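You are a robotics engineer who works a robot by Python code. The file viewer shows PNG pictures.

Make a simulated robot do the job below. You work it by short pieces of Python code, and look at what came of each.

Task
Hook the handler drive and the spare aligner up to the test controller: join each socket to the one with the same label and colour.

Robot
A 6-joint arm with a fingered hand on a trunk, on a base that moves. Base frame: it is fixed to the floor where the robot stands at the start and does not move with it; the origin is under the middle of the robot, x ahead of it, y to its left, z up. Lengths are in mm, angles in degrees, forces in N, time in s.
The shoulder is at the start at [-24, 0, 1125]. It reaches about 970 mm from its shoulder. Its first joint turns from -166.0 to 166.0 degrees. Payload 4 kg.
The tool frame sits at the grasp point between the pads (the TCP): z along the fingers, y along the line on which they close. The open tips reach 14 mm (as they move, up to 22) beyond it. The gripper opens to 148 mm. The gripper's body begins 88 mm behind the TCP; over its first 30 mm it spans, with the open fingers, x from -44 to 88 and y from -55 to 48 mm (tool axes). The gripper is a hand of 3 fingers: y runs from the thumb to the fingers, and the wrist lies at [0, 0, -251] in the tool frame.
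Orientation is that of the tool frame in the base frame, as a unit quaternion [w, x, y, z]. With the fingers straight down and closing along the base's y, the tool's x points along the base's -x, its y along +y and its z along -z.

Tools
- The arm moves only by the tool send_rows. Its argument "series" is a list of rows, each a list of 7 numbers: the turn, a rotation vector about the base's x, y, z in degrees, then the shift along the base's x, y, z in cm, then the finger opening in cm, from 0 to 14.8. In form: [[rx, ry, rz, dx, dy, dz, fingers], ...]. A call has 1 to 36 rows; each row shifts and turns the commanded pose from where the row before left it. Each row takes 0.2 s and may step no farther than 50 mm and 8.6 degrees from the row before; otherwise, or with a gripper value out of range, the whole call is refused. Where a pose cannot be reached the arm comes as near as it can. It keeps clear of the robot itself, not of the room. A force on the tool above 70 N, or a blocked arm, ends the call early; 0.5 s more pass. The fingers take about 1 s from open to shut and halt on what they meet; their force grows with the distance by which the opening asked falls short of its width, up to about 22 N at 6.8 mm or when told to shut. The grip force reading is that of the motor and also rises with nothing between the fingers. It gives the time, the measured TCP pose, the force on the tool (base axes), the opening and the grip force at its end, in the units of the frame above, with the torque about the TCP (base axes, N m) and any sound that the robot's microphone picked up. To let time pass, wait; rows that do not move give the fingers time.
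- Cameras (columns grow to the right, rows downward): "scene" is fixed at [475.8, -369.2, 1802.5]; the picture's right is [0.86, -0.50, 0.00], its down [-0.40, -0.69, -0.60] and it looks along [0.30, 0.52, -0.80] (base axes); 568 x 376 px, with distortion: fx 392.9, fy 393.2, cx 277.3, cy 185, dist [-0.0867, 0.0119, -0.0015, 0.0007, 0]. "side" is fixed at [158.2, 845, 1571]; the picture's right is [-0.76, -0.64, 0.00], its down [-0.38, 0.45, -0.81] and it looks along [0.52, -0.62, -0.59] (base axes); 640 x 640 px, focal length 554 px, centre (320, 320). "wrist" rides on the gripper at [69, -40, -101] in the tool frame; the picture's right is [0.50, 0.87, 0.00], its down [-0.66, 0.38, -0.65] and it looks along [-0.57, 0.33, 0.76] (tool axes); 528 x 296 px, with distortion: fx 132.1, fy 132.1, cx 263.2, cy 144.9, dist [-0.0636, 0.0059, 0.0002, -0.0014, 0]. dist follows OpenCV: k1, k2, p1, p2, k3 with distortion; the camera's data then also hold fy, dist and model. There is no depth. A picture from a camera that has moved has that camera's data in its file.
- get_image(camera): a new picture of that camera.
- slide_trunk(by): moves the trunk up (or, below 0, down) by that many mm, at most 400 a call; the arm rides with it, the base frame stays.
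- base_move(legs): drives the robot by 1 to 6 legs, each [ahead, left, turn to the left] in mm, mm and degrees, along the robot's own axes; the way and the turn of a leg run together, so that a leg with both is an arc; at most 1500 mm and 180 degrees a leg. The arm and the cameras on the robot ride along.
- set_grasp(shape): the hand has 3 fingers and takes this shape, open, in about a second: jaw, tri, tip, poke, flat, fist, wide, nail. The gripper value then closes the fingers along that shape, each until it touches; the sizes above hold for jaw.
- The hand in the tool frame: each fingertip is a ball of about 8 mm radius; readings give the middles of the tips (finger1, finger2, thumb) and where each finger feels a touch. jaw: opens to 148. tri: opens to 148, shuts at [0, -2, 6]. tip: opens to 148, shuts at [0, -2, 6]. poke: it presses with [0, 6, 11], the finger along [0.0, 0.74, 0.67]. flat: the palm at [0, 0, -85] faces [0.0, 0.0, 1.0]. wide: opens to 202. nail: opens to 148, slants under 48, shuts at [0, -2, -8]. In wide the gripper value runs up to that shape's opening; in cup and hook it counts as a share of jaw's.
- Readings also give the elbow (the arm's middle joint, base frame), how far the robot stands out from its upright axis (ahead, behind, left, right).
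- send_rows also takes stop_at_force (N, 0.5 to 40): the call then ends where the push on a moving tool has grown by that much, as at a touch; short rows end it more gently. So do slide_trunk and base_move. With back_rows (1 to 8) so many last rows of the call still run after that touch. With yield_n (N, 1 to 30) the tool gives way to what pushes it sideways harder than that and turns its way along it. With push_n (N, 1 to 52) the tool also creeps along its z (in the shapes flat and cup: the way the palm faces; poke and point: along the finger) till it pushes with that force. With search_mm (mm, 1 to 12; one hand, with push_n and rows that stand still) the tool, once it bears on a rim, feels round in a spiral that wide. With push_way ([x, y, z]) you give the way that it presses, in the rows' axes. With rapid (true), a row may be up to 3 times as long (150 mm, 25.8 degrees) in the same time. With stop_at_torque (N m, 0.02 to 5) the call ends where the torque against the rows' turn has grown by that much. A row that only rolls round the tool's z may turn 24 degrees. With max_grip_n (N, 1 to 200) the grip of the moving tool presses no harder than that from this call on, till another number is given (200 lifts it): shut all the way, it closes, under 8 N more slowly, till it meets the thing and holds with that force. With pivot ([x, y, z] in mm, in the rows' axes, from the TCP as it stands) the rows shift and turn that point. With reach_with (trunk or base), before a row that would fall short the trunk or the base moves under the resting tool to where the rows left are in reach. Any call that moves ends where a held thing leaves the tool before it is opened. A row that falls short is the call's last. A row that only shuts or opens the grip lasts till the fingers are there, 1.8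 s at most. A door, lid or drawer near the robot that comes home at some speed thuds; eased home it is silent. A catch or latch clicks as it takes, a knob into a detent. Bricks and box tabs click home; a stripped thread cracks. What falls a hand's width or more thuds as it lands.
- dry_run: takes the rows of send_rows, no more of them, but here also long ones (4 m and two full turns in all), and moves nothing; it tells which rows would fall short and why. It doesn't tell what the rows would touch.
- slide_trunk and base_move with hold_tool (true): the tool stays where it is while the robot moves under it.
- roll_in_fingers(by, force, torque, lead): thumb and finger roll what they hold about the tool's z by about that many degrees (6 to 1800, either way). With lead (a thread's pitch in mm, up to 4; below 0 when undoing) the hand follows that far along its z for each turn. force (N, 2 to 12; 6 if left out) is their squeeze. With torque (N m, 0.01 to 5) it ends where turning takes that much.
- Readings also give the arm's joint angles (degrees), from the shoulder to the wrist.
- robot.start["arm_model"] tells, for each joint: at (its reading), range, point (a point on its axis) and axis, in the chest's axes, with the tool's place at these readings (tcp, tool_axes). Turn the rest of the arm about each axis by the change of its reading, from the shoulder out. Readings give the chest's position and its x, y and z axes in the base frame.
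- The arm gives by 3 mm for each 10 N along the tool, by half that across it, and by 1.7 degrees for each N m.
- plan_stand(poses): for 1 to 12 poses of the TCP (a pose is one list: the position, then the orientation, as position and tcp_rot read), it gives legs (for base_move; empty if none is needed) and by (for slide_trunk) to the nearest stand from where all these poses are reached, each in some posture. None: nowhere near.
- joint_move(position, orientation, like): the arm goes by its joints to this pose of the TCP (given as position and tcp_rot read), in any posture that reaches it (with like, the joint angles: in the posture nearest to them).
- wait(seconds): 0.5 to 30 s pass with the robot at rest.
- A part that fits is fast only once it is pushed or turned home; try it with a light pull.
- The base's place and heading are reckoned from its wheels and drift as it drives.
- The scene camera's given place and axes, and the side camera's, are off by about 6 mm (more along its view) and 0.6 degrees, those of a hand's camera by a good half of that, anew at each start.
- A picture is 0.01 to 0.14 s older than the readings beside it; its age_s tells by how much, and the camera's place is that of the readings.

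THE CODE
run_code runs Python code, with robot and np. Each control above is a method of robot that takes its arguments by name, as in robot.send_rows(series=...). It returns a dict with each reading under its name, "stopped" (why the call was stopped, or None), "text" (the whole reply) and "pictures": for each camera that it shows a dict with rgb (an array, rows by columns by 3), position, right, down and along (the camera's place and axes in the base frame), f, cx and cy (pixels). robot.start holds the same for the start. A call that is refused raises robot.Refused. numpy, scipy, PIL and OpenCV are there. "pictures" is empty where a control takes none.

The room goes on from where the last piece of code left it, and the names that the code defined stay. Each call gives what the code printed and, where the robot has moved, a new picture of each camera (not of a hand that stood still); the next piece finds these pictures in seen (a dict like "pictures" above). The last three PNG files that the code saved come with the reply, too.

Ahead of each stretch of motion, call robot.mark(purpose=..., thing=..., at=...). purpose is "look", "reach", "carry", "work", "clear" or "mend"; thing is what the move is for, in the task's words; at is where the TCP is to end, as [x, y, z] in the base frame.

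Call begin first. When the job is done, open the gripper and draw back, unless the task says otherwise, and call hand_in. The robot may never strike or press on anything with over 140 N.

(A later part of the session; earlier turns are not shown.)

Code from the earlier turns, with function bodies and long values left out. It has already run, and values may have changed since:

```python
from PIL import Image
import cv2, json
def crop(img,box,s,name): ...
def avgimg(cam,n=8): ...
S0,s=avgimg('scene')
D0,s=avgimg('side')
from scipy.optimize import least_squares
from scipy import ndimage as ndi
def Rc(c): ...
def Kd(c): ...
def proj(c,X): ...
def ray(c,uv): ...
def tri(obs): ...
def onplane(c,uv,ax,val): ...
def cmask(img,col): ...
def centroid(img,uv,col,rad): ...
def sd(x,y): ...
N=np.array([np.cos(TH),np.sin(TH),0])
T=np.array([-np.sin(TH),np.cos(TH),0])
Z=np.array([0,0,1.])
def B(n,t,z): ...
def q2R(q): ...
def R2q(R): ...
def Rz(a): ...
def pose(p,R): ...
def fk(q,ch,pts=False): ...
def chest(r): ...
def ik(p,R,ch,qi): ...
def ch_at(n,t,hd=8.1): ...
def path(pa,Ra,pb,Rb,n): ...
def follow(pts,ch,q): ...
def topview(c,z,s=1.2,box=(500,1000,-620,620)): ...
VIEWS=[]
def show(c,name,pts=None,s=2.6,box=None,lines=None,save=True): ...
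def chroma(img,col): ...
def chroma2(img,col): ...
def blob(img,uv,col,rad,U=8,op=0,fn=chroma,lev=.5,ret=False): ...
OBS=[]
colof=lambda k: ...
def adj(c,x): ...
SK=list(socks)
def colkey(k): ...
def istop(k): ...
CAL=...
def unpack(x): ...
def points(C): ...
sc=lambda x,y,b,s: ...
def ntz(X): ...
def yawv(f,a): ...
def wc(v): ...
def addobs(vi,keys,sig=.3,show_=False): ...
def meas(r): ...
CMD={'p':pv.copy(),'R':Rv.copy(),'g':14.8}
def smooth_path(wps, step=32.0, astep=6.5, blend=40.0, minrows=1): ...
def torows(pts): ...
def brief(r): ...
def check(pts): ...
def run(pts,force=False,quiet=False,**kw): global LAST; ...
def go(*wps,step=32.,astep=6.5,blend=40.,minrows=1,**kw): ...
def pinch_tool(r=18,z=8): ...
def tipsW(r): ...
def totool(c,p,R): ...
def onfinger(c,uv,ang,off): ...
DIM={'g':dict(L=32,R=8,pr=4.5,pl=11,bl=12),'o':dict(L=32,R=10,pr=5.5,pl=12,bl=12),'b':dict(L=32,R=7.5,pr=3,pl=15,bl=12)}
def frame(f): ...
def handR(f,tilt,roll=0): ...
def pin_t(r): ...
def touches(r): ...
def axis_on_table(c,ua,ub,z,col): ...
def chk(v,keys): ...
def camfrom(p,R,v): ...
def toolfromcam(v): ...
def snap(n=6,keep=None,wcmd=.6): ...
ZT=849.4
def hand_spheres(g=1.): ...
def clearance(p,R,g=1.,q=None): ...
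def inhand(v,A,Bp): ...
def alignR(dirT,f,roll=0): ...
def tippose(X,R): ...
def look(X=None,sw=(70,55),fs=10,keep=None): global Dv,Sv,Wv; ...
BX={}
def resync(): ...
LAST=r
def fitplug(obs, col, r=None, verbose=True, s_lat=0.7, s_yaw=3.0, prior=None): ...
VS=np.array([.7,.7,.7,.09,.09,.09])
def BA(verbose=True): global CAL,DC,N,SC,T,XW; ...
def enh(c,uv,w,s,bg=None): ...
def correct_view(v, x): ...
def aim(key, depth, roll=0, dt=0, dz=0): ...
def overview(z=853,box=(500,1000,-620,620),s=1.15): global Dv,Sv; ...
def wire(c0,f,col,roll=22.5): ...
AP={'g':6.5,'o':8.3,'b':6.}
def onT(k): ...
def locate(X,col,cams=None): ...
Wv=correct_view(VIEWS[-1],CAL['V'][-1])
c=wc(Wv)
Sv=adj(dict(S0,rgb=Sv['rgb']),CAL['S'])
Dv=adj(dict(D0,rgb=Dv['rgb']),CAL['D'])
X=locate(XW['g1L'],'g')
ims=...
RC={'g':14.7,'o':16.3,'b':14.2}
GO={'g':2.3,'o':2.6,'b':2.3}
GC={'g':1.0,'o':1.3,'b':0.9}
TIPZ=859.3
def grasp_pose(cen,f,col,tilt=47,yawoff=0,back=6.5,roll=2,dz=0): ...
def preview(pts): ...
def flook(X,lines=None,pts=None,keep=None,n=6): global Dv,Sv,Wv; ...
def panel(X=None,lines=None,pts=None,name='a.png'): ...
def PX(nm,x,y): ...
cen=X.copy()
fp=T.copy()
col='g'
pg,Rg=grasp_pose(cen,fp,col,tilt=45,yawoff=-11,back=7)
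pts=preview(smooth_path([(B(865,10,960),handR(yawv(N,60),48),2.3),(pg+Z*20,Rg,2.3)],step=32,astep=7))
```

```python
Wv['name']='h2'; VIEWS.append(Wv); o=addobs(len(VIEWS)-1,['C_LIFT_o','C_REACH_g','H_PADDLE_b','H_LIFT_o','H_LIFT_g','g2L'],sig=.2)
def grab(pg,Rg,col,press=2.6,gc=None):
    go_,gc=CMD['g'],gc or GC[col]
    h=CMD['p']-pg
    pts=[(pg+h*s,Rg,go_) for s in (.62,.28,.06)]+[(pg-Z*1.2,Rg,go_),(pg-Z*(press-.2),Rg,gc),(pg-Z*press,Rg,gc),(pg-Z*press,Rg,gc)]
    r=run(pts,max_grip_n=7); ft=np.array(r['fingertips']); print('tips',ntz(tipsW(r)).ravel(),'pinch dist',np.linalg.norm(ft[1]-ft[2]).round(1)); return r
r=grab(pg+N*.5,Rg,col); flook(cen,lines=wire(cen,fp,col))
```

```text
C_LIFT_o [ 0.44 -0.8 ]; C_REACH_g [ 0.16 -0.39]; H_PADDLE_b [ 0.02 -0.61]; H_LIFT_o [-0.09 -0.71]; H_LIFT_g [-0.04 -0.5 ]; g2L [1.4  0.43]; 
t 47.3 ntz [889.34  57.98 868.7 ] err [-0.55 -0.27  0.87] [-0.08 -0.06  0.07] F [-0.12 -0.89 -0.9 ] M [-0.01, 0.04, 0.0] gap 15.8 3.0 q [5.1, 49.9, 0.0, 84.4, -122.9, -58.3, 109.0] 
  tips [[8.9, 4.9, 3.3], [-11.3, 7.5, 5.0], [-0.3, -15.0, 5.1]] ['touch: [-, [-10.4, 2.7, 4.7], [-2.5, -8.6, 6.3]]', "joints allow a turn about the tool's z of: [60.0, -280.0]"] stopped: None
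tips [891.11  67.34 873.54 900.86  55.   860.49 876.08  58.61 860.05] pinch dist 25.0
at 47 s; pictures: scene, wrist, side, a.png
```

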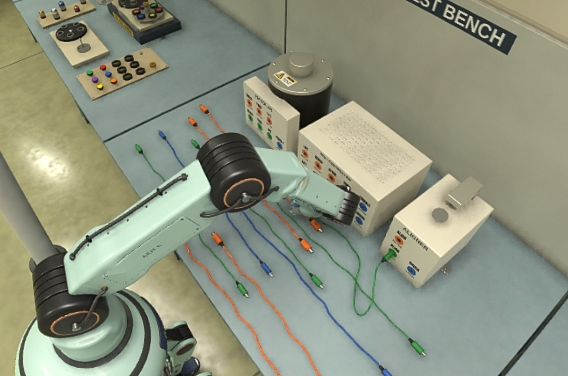

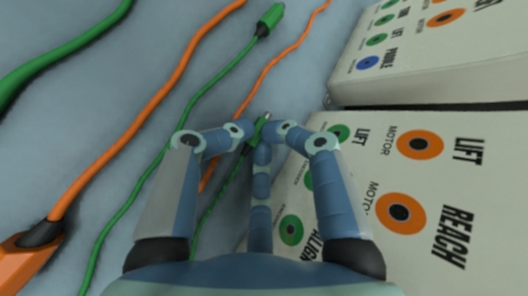

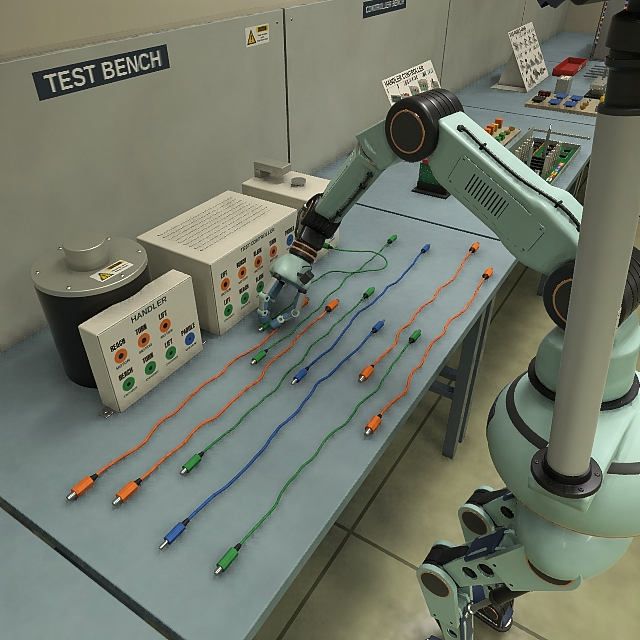

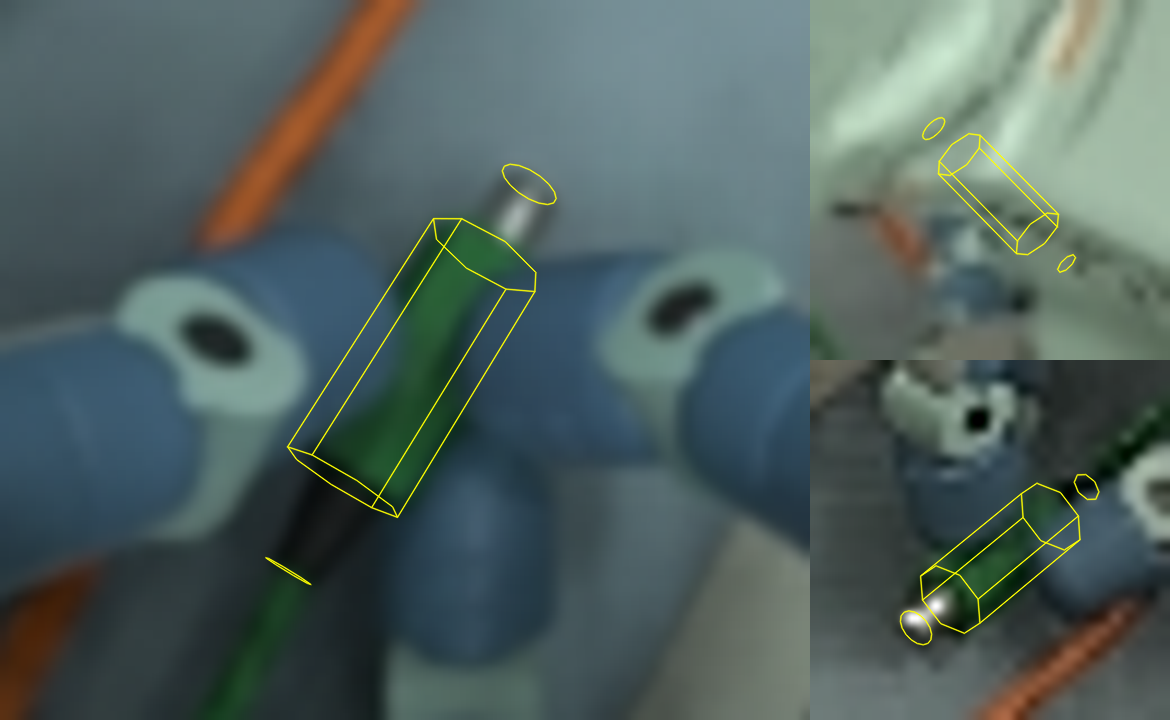

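```python
p0=CMD['p'].copy(); g=CMD['g']
robot.mark(purpose='carry',thing='green lead, left plug',at=list(map(float,XW['C_ALIGN_g']-N*20)))
r=run([(p0-Z*1.2,Rg,g),(p0-Z*1.2,Rg,g),(p0-Z*1.2,Rg,g),(p0+Z*2,Rg,g),(p0+Z*9,Rg,g),(p0+Z*18-N*2,Rg,g),(p0+Z*24-N*5,Rg,g)],max_grip_n=14)
flook(None)
```

```text
t 49.1 ntz [885.64  58.17 893.3 ] err [ 0.74 -0.08  1.47] [-0.13 -0.15  0.03] F [ 0.15 -0.42  0.2 ] M [0.01, 0.01, 0.01] gap 14.3 10.2 q [5.2, 46.6, 0.0, 86.4, -123.6, -59.0, 110.2] 
  tips [[3.8, 2.2, 0.9], [-11.3, 7.5, 5.0], [-0.6, -13.3, 5.5]] ['touch: [[0.9, 2.0, 8.6], [-9.9, 2.4, 5.4], [-2.5, -8.9, 5.8]]', "joints allow a turn about the tool's z of: [60.0, -280.0]"] stopped: None
at 49 s; pictures: scene, wrist, side, a.png
```

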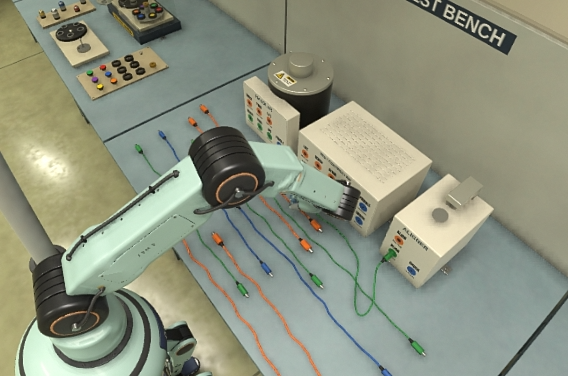

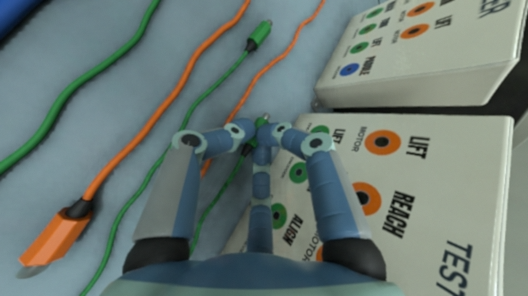

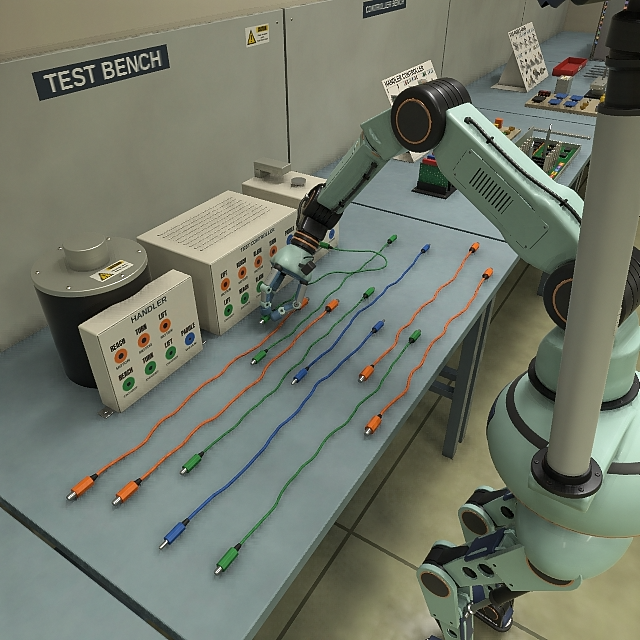

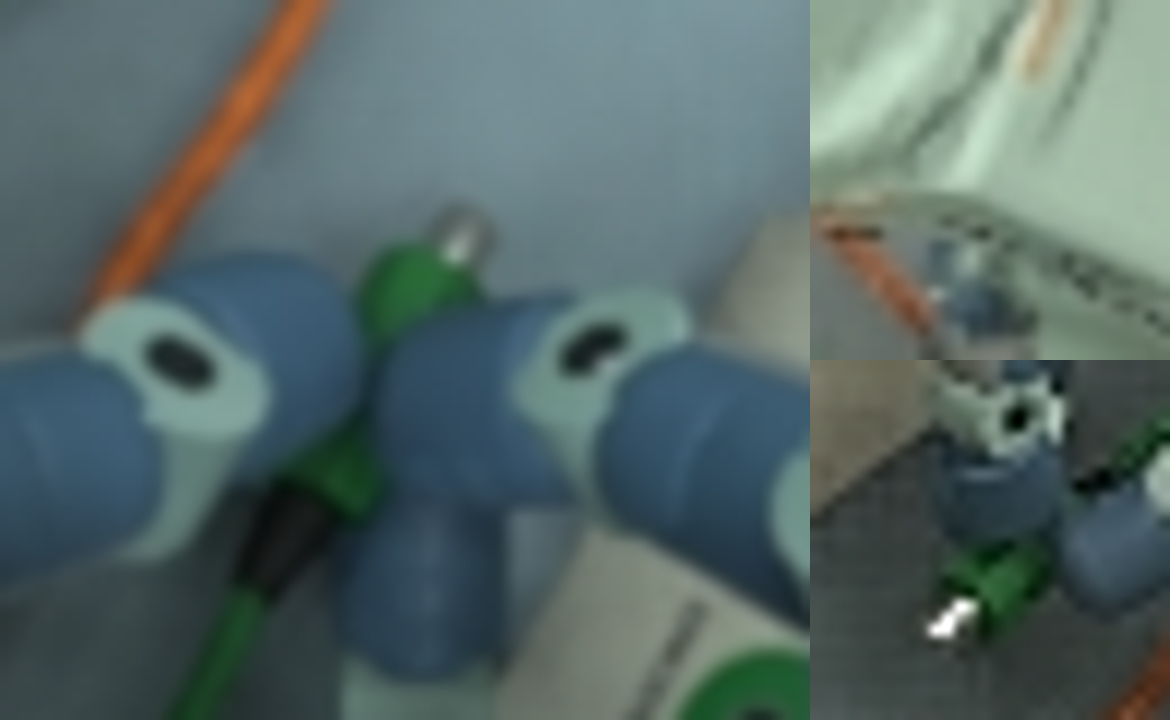

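```python
c=wc(Wv)
tipT,dirT=fitplug([(c,51,PX('W',248,592),.4),(c,40,PX('W',315,490),.7),(c,0,PX('W',467,228),.4),(Dv,0,PX('D',938,630),.5),(Dv,51,PX('D',1098,478),.6)],'g',s_yaw=10)
key='C_ALIGN_g'; Sx=XW[key]; Ri=alignR(dirT,N); Rm=alignR(dirT,yawv(N,45)); g=CMD['g']
pts=preview(smooth_path([(B(880,35,905),Rm,g),(tippose(Sx-N*30+T*3+Z*2,Ri),Ri,g),(tippose(Sx-N*16,Ri),Ri,g)],step=24,astep=6.5))
print(clearance(tippose(Sx+N*10,Ri),Ri,0))
r=run(pts)
def vis_sockets(v,excl=()):
    c=wc(v); out=[]
    ft=np.array(LAST['fingertips']); 
    for k in SK:
        if k in excl or k in DONE: continue
        X=XW[k]; q=Rc(c)@(X-c['position'])
        if q[2]<30 or np.linalg.norm(q)>330: continue
        ring=proj(c,X+19*(np.outer(np.cos(np.arange(24)/24*2*np.pi),T)+np.outer(np.sin(np.arange(24)/24*2*np.pi),Z)))
        if ring[:,0].min()<40 or ring[:,0].max()>490 or ring[:,1].min()<3 or ring[:,1].max()>245: continue
        if FM[ring[:,1].astype(int),ring[:,0].astype(int)].any(): continue
        out.append(k)
    return out
FM=np.zeros((296,528),np.uint8)
cv2.fillPoly(FM,[np.array([(122,296),(132,225),(168,132),(190,126),(215,120),(240,114),(262,116),(295,118),(335,130),(345,175),(372,230),(390,296),(315,296),(318,235),(302,165),(276,148),(277,296),(244,296),(250,170),(232,160),(208,165),(192,235),(195,296)])],1)
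DONE={'A_ALIGN_g'}
def ringfit(v,k):
    # sub-pixel centre of a socket's ring from its outer edge, robust to partial cover
    c=wc(v); X=XW[k]; ch=chroma2(v['rgb'],k[-1]); an=np.arange(48)/48*2*np.pi; dirs=np.outer(np.cos(an),T)+np.outer(np.sin(an),Z)
    off=np.zeros(2); rs=np.linspace(10,21,45)
    for it in range(3):
        E=[];Dd=[]
        for d in dirs:
            uv=proj(c,X+off[0]*T+off[1]*Z+np.outer(rs,d))
            if uv[:,0].min()<1 or uv[:,0].max()>526 or uv[:,1].min()<1 or uv[:,1].max()>294 or FM[uv[:,1].astype(int),uv[:,0].astype(int)].any(): continue
            pr=ndi.map_coordinates(ch,[uv[:,1],uv[:,0]],order=1); hi,lo=pr[:8].mean(),pr[-6:].mean()
            if hi-lo<15: continue
            j=np.argmax(pr<(hi+lo)/2); 
            if j==0: continue
            E.append(rs[j-1]+(rs[j]-rs[j-1])*(pr[j-1]-(hi+lo)/2)/(pr[j-1]-pr[j])); Dd.append([d@T,d@Z])
        if len(E)<22: return None
        E=np.array(E);Dd=np.array(Dd)
        s=least_squares(lambda x:np.r_[(Dd@x[:2]+x[2]-E)/.25,(x[2]-RR)/.25],[0,0,RR],loss='cauchy'); off+=s.x[:2]
    good=np.mean(np.abs(s.fun[:-1])<2)*len(E)
    return (proj(c,X+off[0]*T+off[1]*Z)[0],off,s.x[2],good) if good>=20 else None
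RR=16.
def fixview(v,verbose=True,add=True):
    obs=[]
    c=wc(v)
    for k in SK:
        q=Rc(c)@(XW[k]-c['position'])
        if k in DONE or q[2]<30 or np.linalg.norm(q)>300: continue
        f=ringfit(v,k)
        if f is not None: obs.append((k,f[0],.15*np.sqrt(48/f[3])**2)); 
        if f is not None and verbose: print(k,f[1],round(f[2],1),int(f[3]),end='; ')
    if add and obs:
        v['name']='v'; VIEWS.append(v); OBS.extend([(len(VIEWS)-1,k,uv,s) for k,uv,s in obs])
    def res(x): 
        c=adj(v,CAL['W']+x); return np.concatenate([(proj(c,XW[k])[0]-uv)/s for k,uv,s in obs]+[x/VS])
    s=least_squares(res,np.zeros(6),loss='soft_l1',f_scale=2); q=correct_view(v,s.x)
    print('\n true-cmd',ntz(q['p']-CMD['p']),'rot',s.x[3:],'rms',np.sqrt(np.mean(s.fun[:-6]**2)).round(2) if obs else None); return q
def ilook():
    global Wv,Sv,Dv
    Wv=fixview(snap(8)); Sv=adj(avgimg('scene',2)[0],CAL['S']); Dv=adj(avgimg('side',2)[0],CAL['D']); ishow()
def ishow():
    tw=Wv['p']+Wv['R']@tipT; fw=Wv['R']@dirT; L=DIM[col]['L']/2+DIM[col]['pl']
    panel(tw-fw*15,name='a.png'); a=np.array(Image.open('a.png')); panel(tw-fw*15,lines=wire(tw-fw*L,fw,col),pts=[XW[key]],name='b.png')
    print('tip-socket',ntz(tw-XW[key]),'dir',ntz(fw))
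ilook()
```

```text
tip [ 9.15  1.92 34.3 ] tilt 54.4 yaw -6.1 pinch behind tip 32.8 lat -0.1 up 4.3 res [ 0.8 -0.3 -1.8  2.   0.6 -0.7 -1.3  1.5  2.4 -0.9 -0.1  1.1 -0.6] 
 world tip [887.18  88.71 874.84] dir [ 0.08  0.98 -0.16]
rows 18 ok True dq 10 qmin [  -9.   33.   88. -122.  -58.   55.] qmax [  7.  46. 126.  11. -40. 110.] box (23.2, 'C', 11) end ((25.1, 'C', 5), (41.5, 9)) table (24.0, 9)
((2.0, 'C', 5), (43.6, 9))
t 53.1 ntz [903.97   2.47 909.9 ] err [0.22 1.33 0.63] [-0.06  0.12  0.17] F [ 0.01  0.1  -0.4 ] M [0.0, -0.01, 0.02] gap 14.1 5.7 q [-9.2, 34.4, 0.0, 122.8, 11.0, -39.4, 55.0] 
  tips [[6.4, 3.0, 1.8], [-14.0, 8.1, 4.7], [-0.6, -13.3, 5.5]] ['touch: [-, [-9.8, 2.6, 5.6], [-3.3, -9.0, 6.0]]', "joints allow a turn about the tool's z of: [110.0, -220.0]"] stopped: None
C_REACH_o [-1.12  0.82] 13.5 28; C_ALIGN_o [-1.08  0.95] 13.5 48; C_TURN_o [-1.35  0.69] 13.9 33; C_PADDLE_b [-1.47  0.09] 14.6 32; C_REACH_g [-1.23  0.4 ] 13.4 48; C_ALIGN_g [-1.39  0.51] 13.7 42; 
 true-cmd [ 0.25  0.92 -0.74] rot [0.03 0.03 0.04] rms 0.99
tip-socket [-15.73   1.03  -0.7 ] dir [1. 0. 0.]
at 53 s; pictures: scene, wrist, side, a.png, b.png
```

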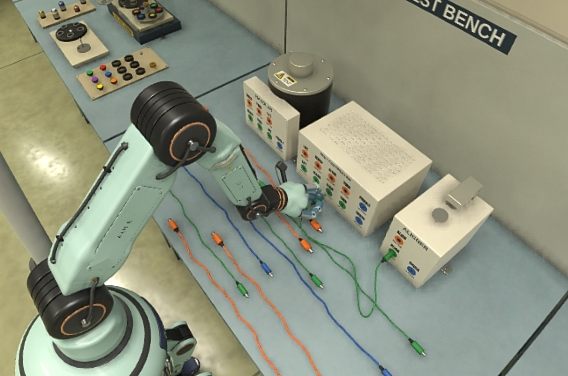

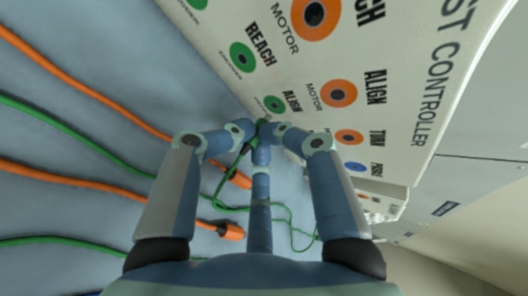

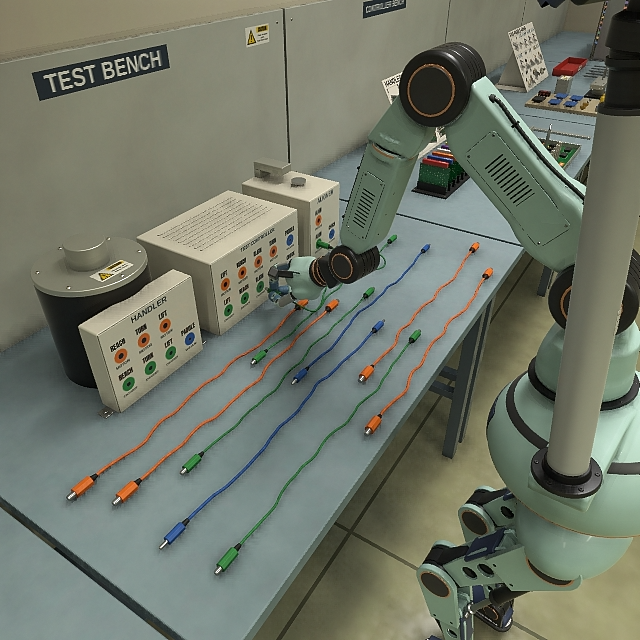

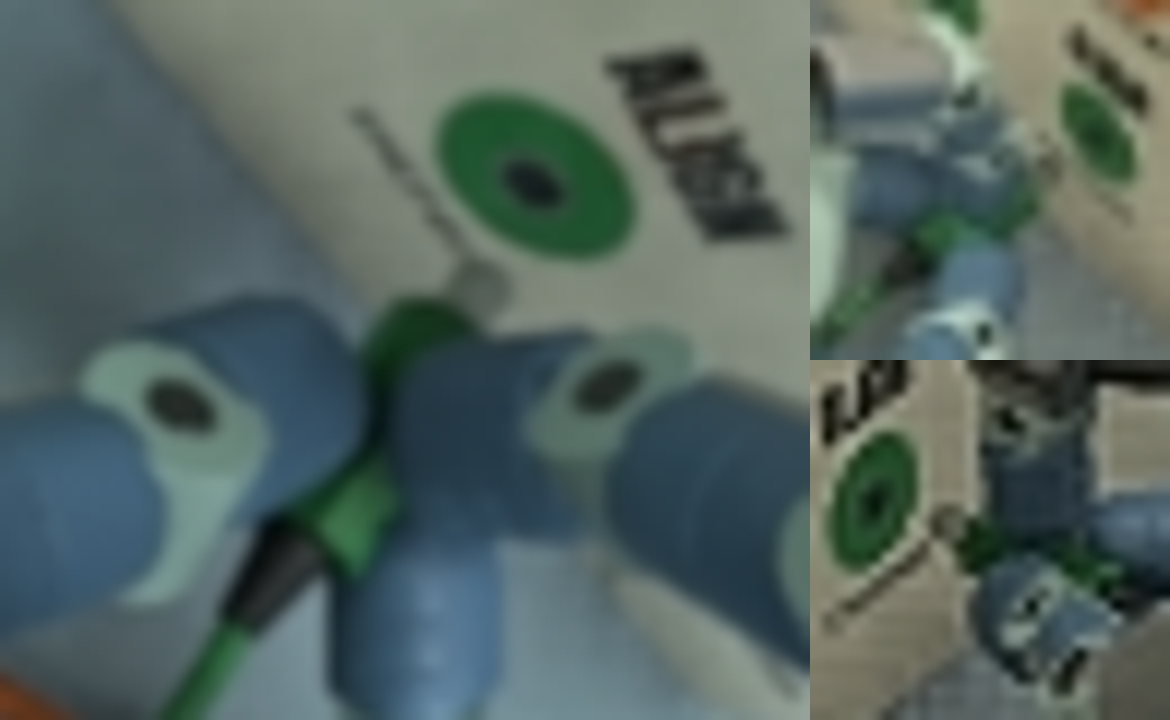

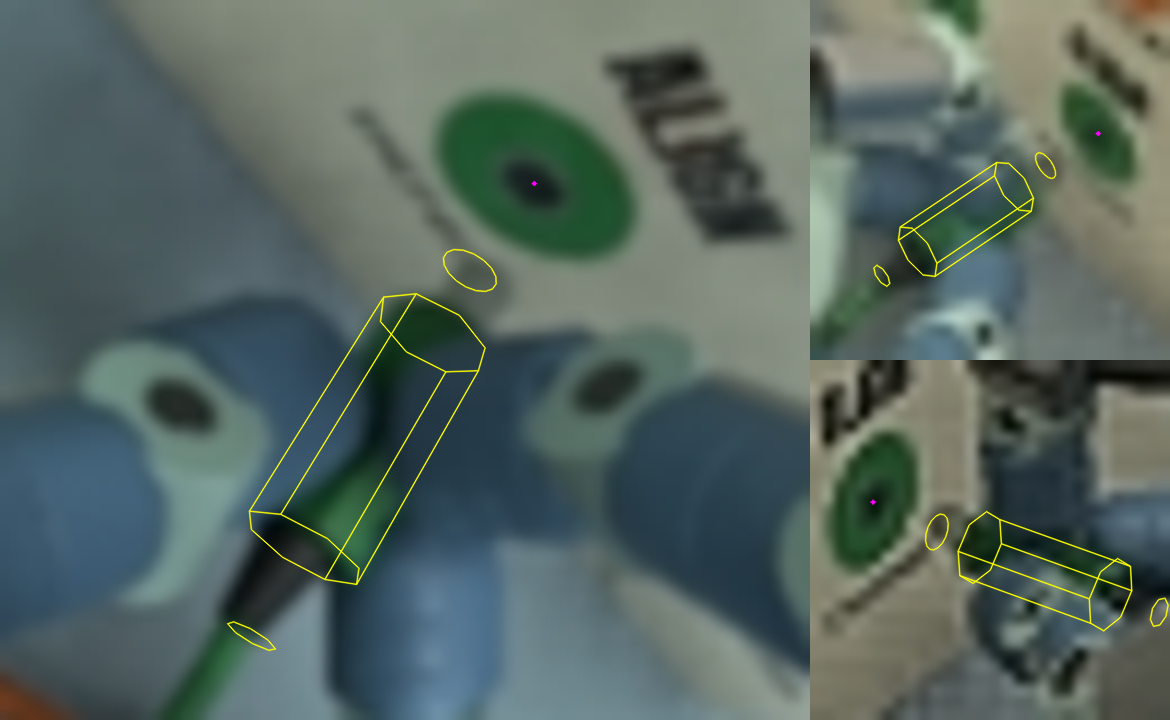

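```python
RR=13.4
picks=[('W',51,237,622,.4),('W',40,300,535,.7),('W',0,484,283,.35),('S',0,1049,165,.3),('S',51,887,283,.5),('D',0,943,520,.3)]
picks=[(a,s,PX(a,x,y),sg) for a,s,x,y,sg in picks]
OBS[:]=[o for o in OBS if o[0]!=len(VIEWS)-1]; v=VIEWS.pop(); Wv=fixview(v)
D=BA(); Wv=correct_view(VIEWS[-1],CAL['V'][-1]); Sv=adj(dict(S0,rgb=Sv['rgb']),CAL['S']); Dv=adj(dict(D0,rgb=Dv['rgb']),CAL['D'])
def refit(picks,**kw):
    global tipT,dirT
    cams={'W':wc(Wv),'S':Sv,'D':Dv}
    tipT,dirT=fitplug([(cams[a],s,uv,sg) for a,s,uv,sg in picks],col,s_yaw=10,**kw); print('tip-socket',ntz(Wv['p']+Wv['R']@tipT-XW[key]))
refit(picks)
```

```text
C_REACH_o [-1.13  0.81] 13.5 28; C_ALIGN_o [-1.08  0.95] 13.5 48; C_TURN_o [-1.36  0.7 ] 13.8 33; C_PADDLE_b [-1.47  0.11] 14.6 32; C_REACH_g [-1.23  0.4 ] 13.4 48; C_ALIGN_g [-1.38  0.5 ] 13.6 42; 
 true-cmd [ 0.25  0.93 -0.74] rot [0.03 0.03 0.04] rms 0.97
W [ 2.07 -1.49  9.29 -0.24  0.11 -0.01] +- [0.46 0.46 0.75 0.11 0.09 0.1 ]
g [  7.62 952.32 952.36 952.28 896.94 961.96 851.1 ] +- [0.11 0.67 0.64 0.68 0.74 0.7  0.73]
t [-243.66 -308.13   -0.52  109.56   54.49  -55.48 -120.4   278.48  226.37  382.34  330.4 ] +- 1.6908687467099697
{'S': 0.1, 'D': 0.14, 0: 0.07, 1: 0.21, 2: 0.17, 3: 0.18, 4: 0.2, 5: 0.05, 6: 0.07, 7: 0.17, 'fix': 0.86, 'tool': 1.06} V [-0.78 -0.42  0.15  0.03  0.01  0.01]
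tip [ 9.04  4.13 34.11] tilt 50.6 yaw -3.0 pinch behind tip 33.6 lat 0.6 up 4.9 res [-0.   0.7 -0.6  1.1  0.6 -0.9  1.5  1.  -0.8 -0.6 -0.5  0.4  0.9  1.3 -0.3] 
 world tip [937.32  -1.92 896.91] dir [ 1.   -0.05  0.07]
tip-socket [-15.04  -1.4   -0.03]
at 53 s; pictures: none, as the robot has not moved
```

```python
def depth(r): p,R=meas(r); return ntz(p+R@tipT-XW[key])
def enter(d1=4.5,f=4.5,**kw):
    g=CMD['g']; d0=(Wv['p']+Wv['R']@tipT-XW[key])@N
    ds=[d for d in (-10,-6,-3,-.5,2) if d>d0+2]+[d1,d1]
    robot.mark(purpose='work',thing='plug into '+key,at=list(map(float,aim(key,DIM[col]['pl'])[0])))
    r=run([aim(key,d,**kw)+(g,) for d in ds],stop_at_force=f,quiet=True)
    if r['stopped']:
        p,R=meas(r); CMD['p']=CMD['p']+N*((p-CMD['p'])@N)
    print('entered?',depth(r),'F',ntz(r['contact_force']),r['grasp_force']); return r
def home(extra=6.5,g=None,f=20,d1=4.5,**kw):
    g=CMD['g'] if g is None else g; p0=CMD['p'].copy(); L=DIM[col]['pl']+extra-d1
    r=run([(p0+N*d,CMD['R'],g) for d in np.linspace(0,L,int(np.ceil(L/2.6))+1)[1:]],stop_at_force=f,**kw)
    if r['stopped']:
        p,R=meas(r); CMD['p']=CMD['p']+N*((p-CMD['p'])@N)
    print('depth',depth(r)); return r
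r=enter()
if not r['stopped']: r=home(g=.6)
flook(XW[key]-N*15,pts=[XW[key]])
```

```text
entered? [ 3.21 -0.39  1.62] F [-3.79 -0.4  -0.1 ] 14.2
t 56.3 ntz [933.27   0.31 914.6 ] err [-2.81  0.5   3.09] [-0.09  0.12 -0.03] F [-4.71 -0.48  1.1 ] M [0.0, 0.05, -0.01] gap 12.8 14.1 q [-7.8, 34.5, 0.0, 115.6, 7.6, -28.2, 54.8] 
  tips [[1.2, 1.3, -1.4], [-8.6, 7.8, 4.0], [-0.1, -10.3, 3.8]] ['touch: [-, [-6.5, 2.9, 8.4], [-2.6, -6.8, 7.4]]', "joints allow a turn about the tool's z of: [110.0, -220.0]"] stopped: None
depth [13.5  -0.07  3.54]
at 56 s; pictures: scene, wrist, side, a.png
```

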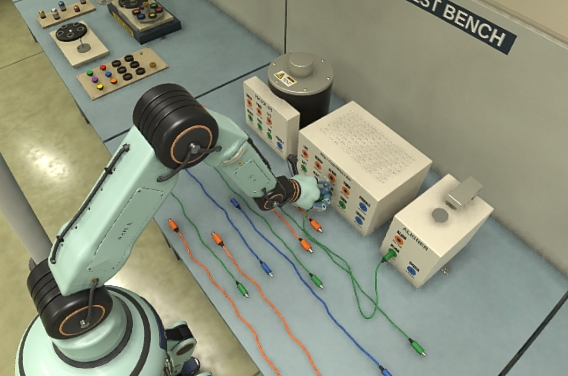

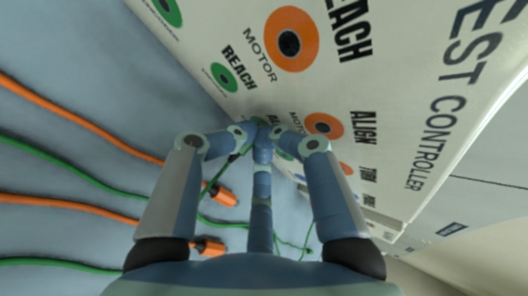

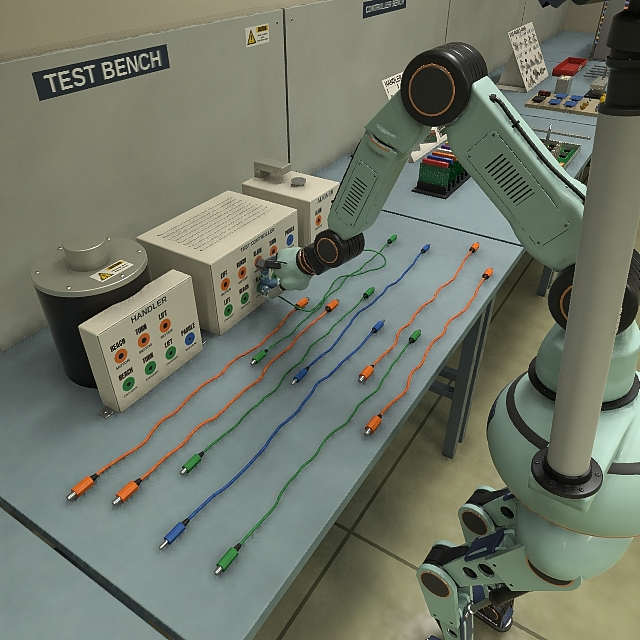

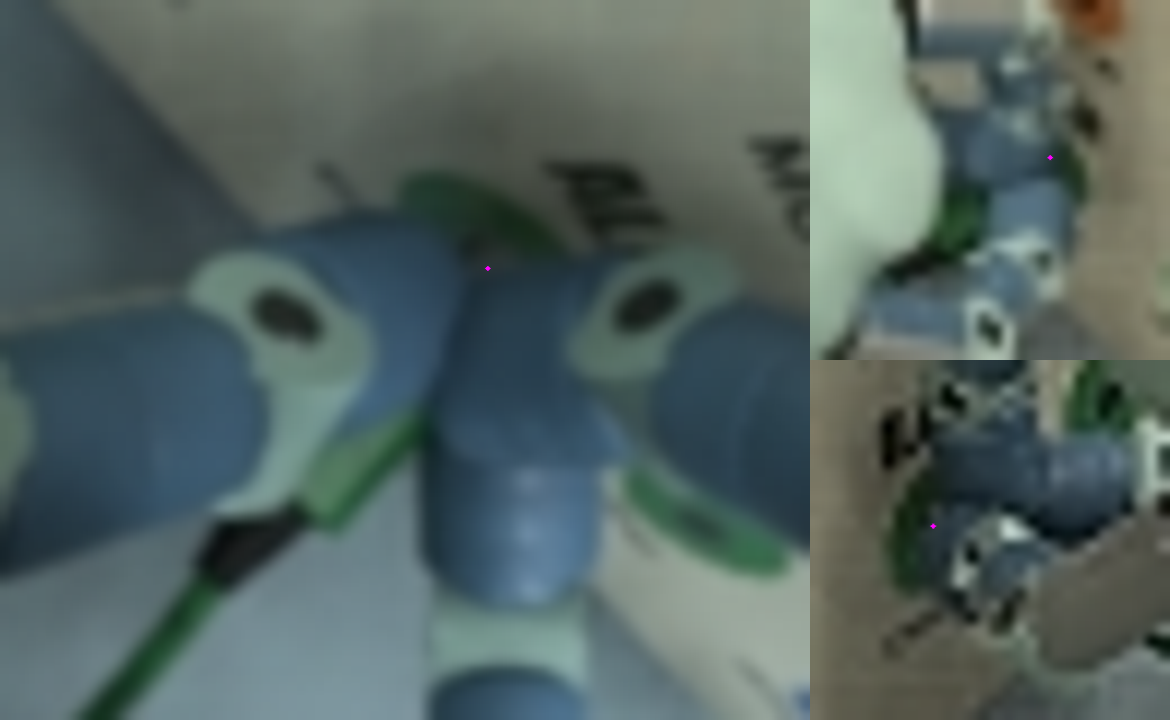

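```python
Wv=fixview(snap(8,wcmd=0),add=False); c=wc(Wv)
panel(XW[key]-N*25,pts=[XW[key]])
a,o1=enh(c,proj(c,XW[key]-N*15)[0],60,12); d,o4=enh(Sv,proj(Sv,XW[key]-N*35)[0],36,20); e,o5=enh(Dv,proj(Dv,XW[key]-N*35)[0],36,20)
Image.fromarray(np.hstack([a,d])).save('b.png');Image.fromarray(e).save('c.png')
print(ntz(tipsW(LAST)-XW[key]))
p,R=meas(LAST); print([ntz(p+R@np.array(t)-XW[key]) for t in LAST['touch'] if t])
```

```text
C_REACH_o [0.23 1.44] 13.2 36; C_REACH_g [0.2  2.48] 13.2 47; 
 true-cmd [-1.81  0.34  0.83] rot [-0.01 -0.03 -0.01] rms 0.11
[[-19.12   0.31  19.85]
 [-18.88 -10.26  12.39]
 [-19.     9.7   11.19]]
[array([-15.61,  -5.15,   9.09]), array([-16.73,   5.28,   8.58])]
at 56 s; pictures: a.png, b.png, c.png
```

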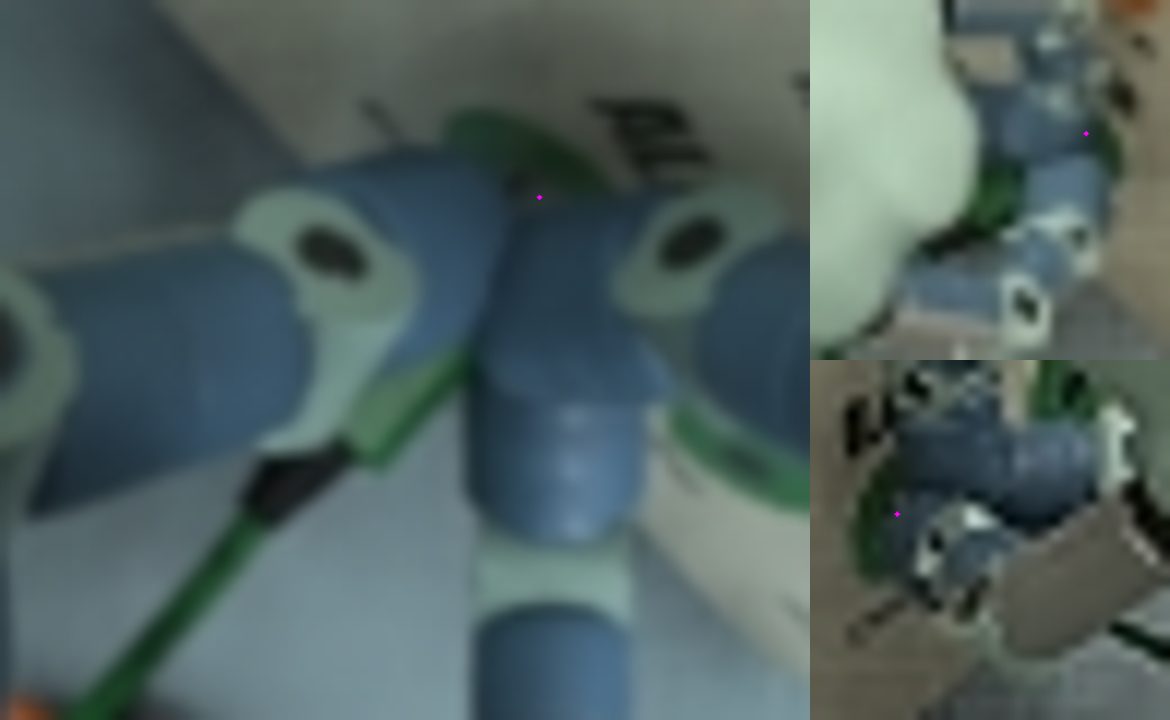

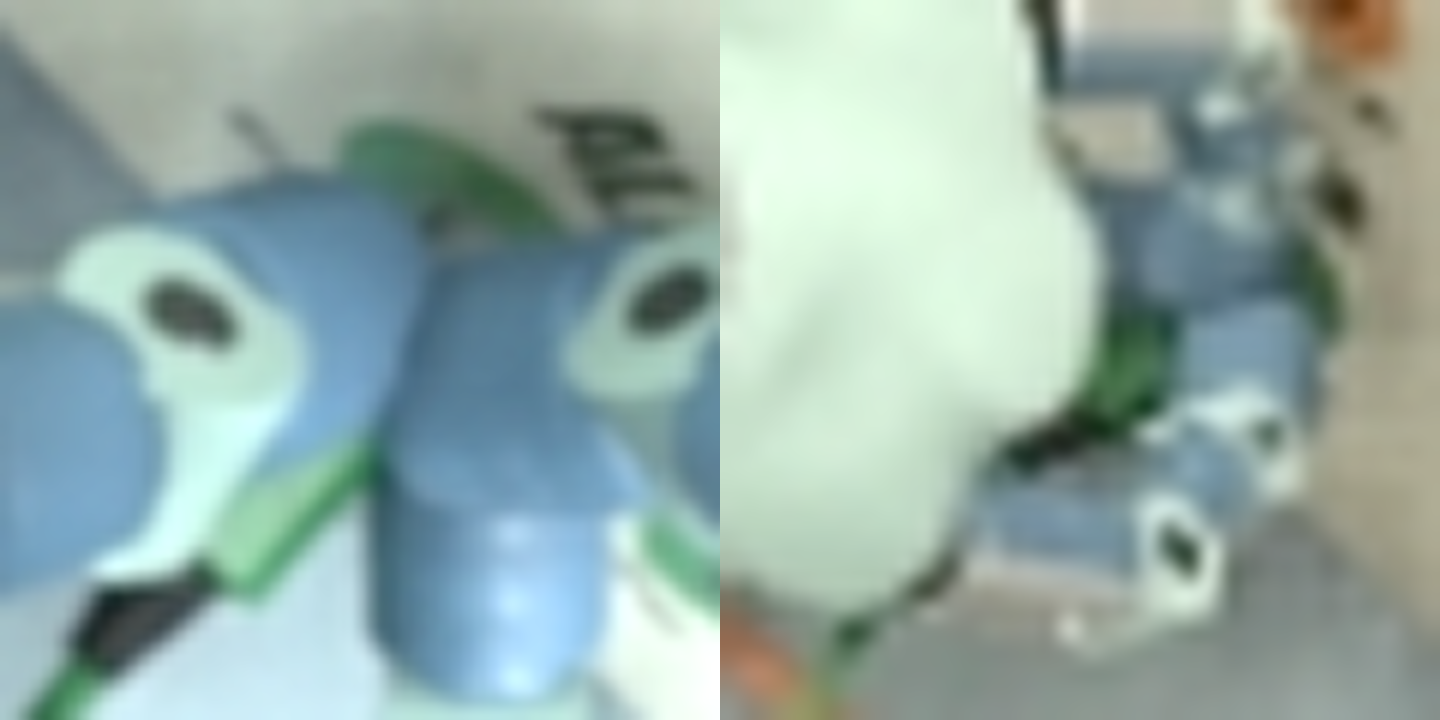

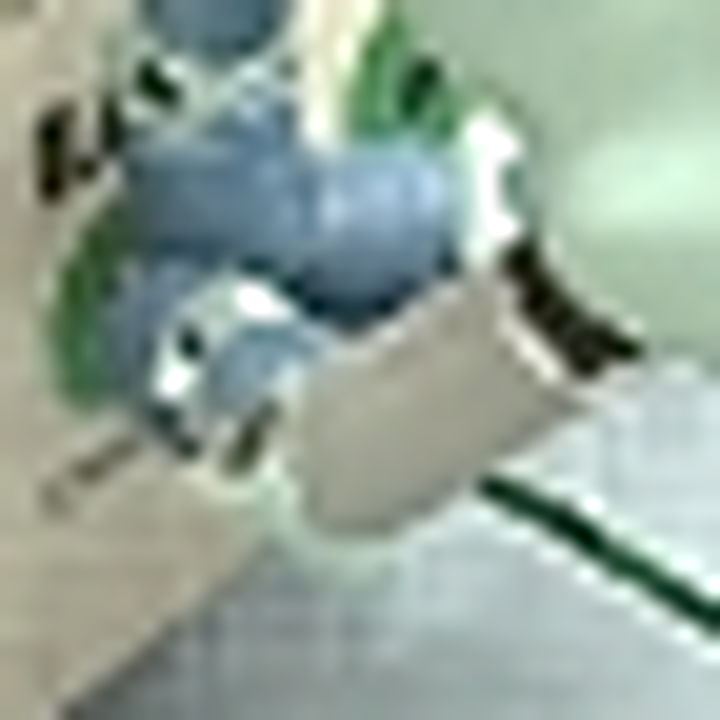

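```python
A,e=tri([(c,PX('W',254,512)),(Sv,sc(1003-720,462,o4,20))]); print(ntz(A-XW[key]),e,np.linalg.norm(A-XW[key]))
f=(XW[key]-A)/np.linalg.norm(XW[key]-A)
panel(XW[key]-N*25,pts=[XW[key]],lines=wire(A+f*26,f,'g'))
```

```text
[-48.17   1.62  -7.94] [1.3780801009100114, 1.378080100909867] 48.85004024201191
at 56 s; pictures: a.png
```

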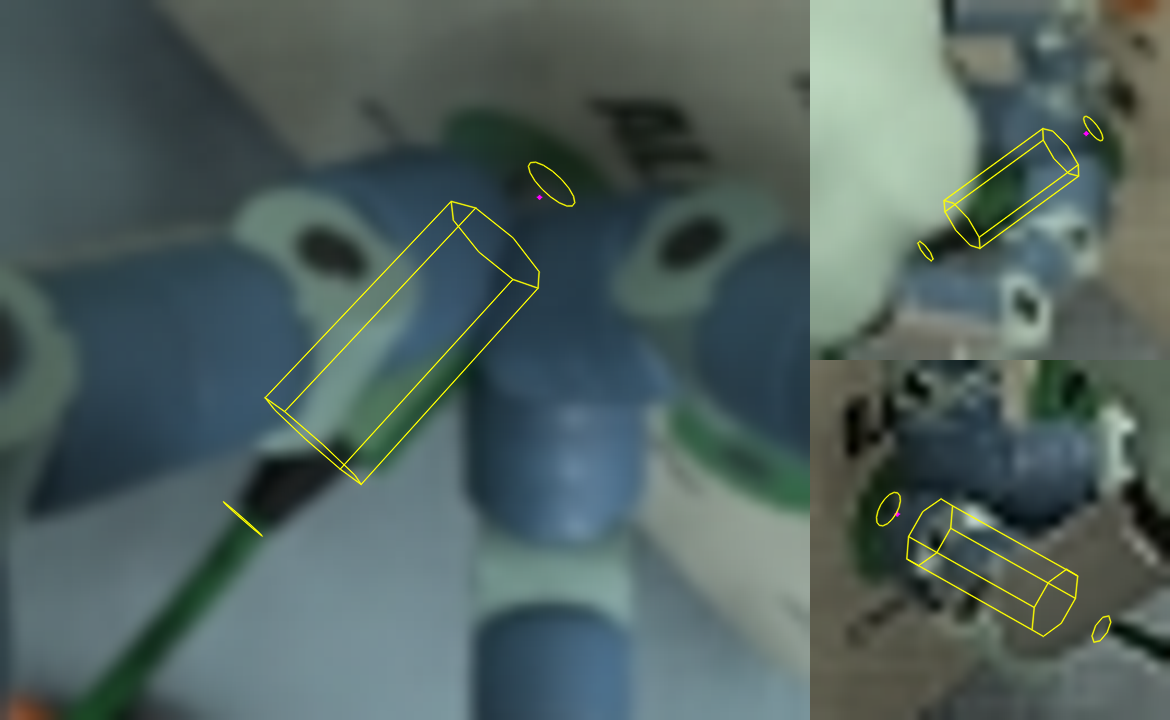

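```python
p0=CMD['p'].copy(); R0=CMD['R'].copy(); g=CMD['g']
ft=np.array(LAST['fingertips']); mid=p0+R0@((ft[1]+ft[2])/2); tgt=B(952.3-58,42,864.5); d=tgt-mid; print(ntz(d))
robot.mark(purpose='mend',thing='green lead, left plug',at=list(map(float,p0+d)))
dn,dt,dz=ntz(d)
pts=[(p0+B(dn*a,dt*b,dz*c_),R0,g) for a,b,c_ in [(.2,0,.08),(.45,.15,.3),(.7,.45,.55),(.9,.8,.78),(1,1,.93),(1,1,1)]]
r=run(pts)
if r['stopped']: resync()
flook(None)
```

```text
[-41.94  43.3  -41.14]
t 57.5 ntz [910.1   14.91 894.6 ] err [ 15.96 -28.2   24.23] [ 0.02 -0.09 -0.1 ] F [-0.53  0.58 -0.2 ] M [-0.01, -0.02, 0.04] gap 9.4 13.9 q [-9.6, 35.6, 0.0, 119.5, 9.1, -33.5, 54.8] 
  tips [[2.0, 0.7, 1.6], [-7.5, 5.0, 3.6], [-0.3, -10.2, 4.0]] ["joints allow a turn about the tool's z of: [110.0, -220.0]", 'stopped in row 4: the held thing left the tool; the commanded pose is now the measured one'] stopped: stopped in row 4: the held thing left the tool; the commanded pose is now the measured one
at 58 s; pictures: scene, wrist, side, a.png
```

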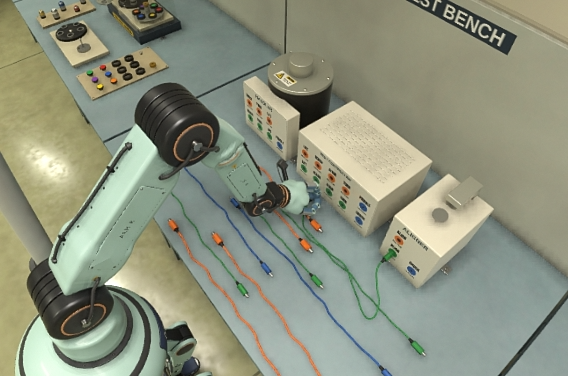

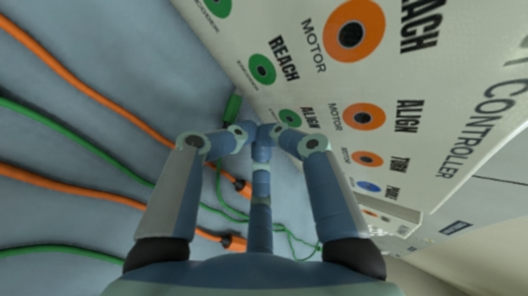

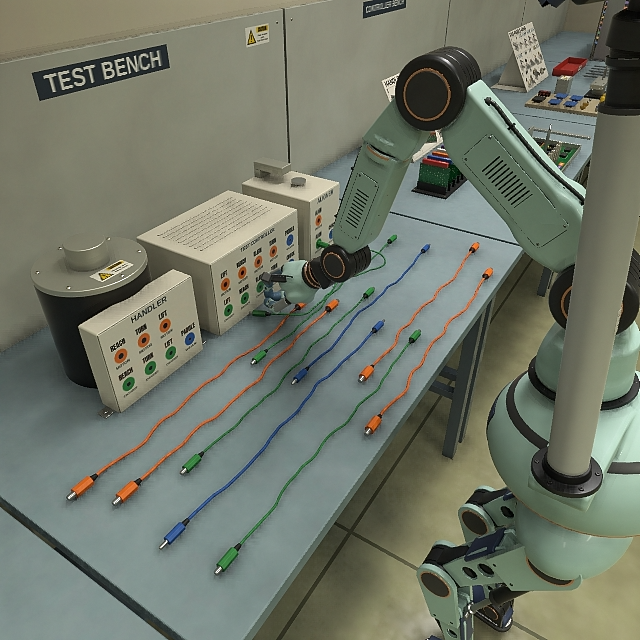

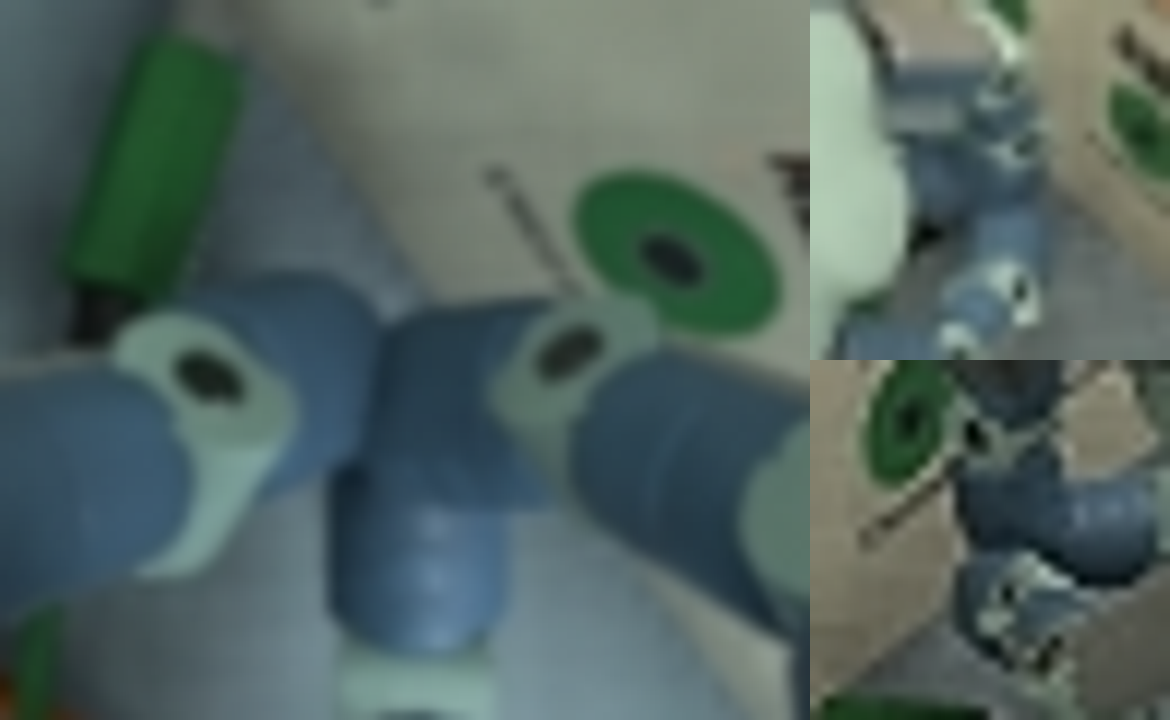

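```python
Wv=fixview(snap(8,wcmd=0),add=False); c=wc(Wv)
panel(B(915,35,856),name='a.png')
show(c,'b.png',None,s=4,box=(100,50,340,280))
Image.fromarray(topview(Dv,855,s=3,box=(780,970,-200,200))).save('c.png')
```

```text
C_REACH_o [-0.9   0.79] 13.6 34; C_ALIGN_o [-1.4   0.94] 13.6 48; C_TURN_o [-2.12  1.04] 13.8 48; C_PADDLE_b [-2.73  1.27] 14.5 26; C_REACH_g [-1.07  0.1 ] 13.5 48; C_ALIGN_g [-1.73  0.38] 13.7 22; 
 true-cmd [ 1.53 -2.11 -0.41] rot [ 0.07 -0.09  0.03] rms 0.27
at 58 s; pictures: a.png, b.png, c.png
```

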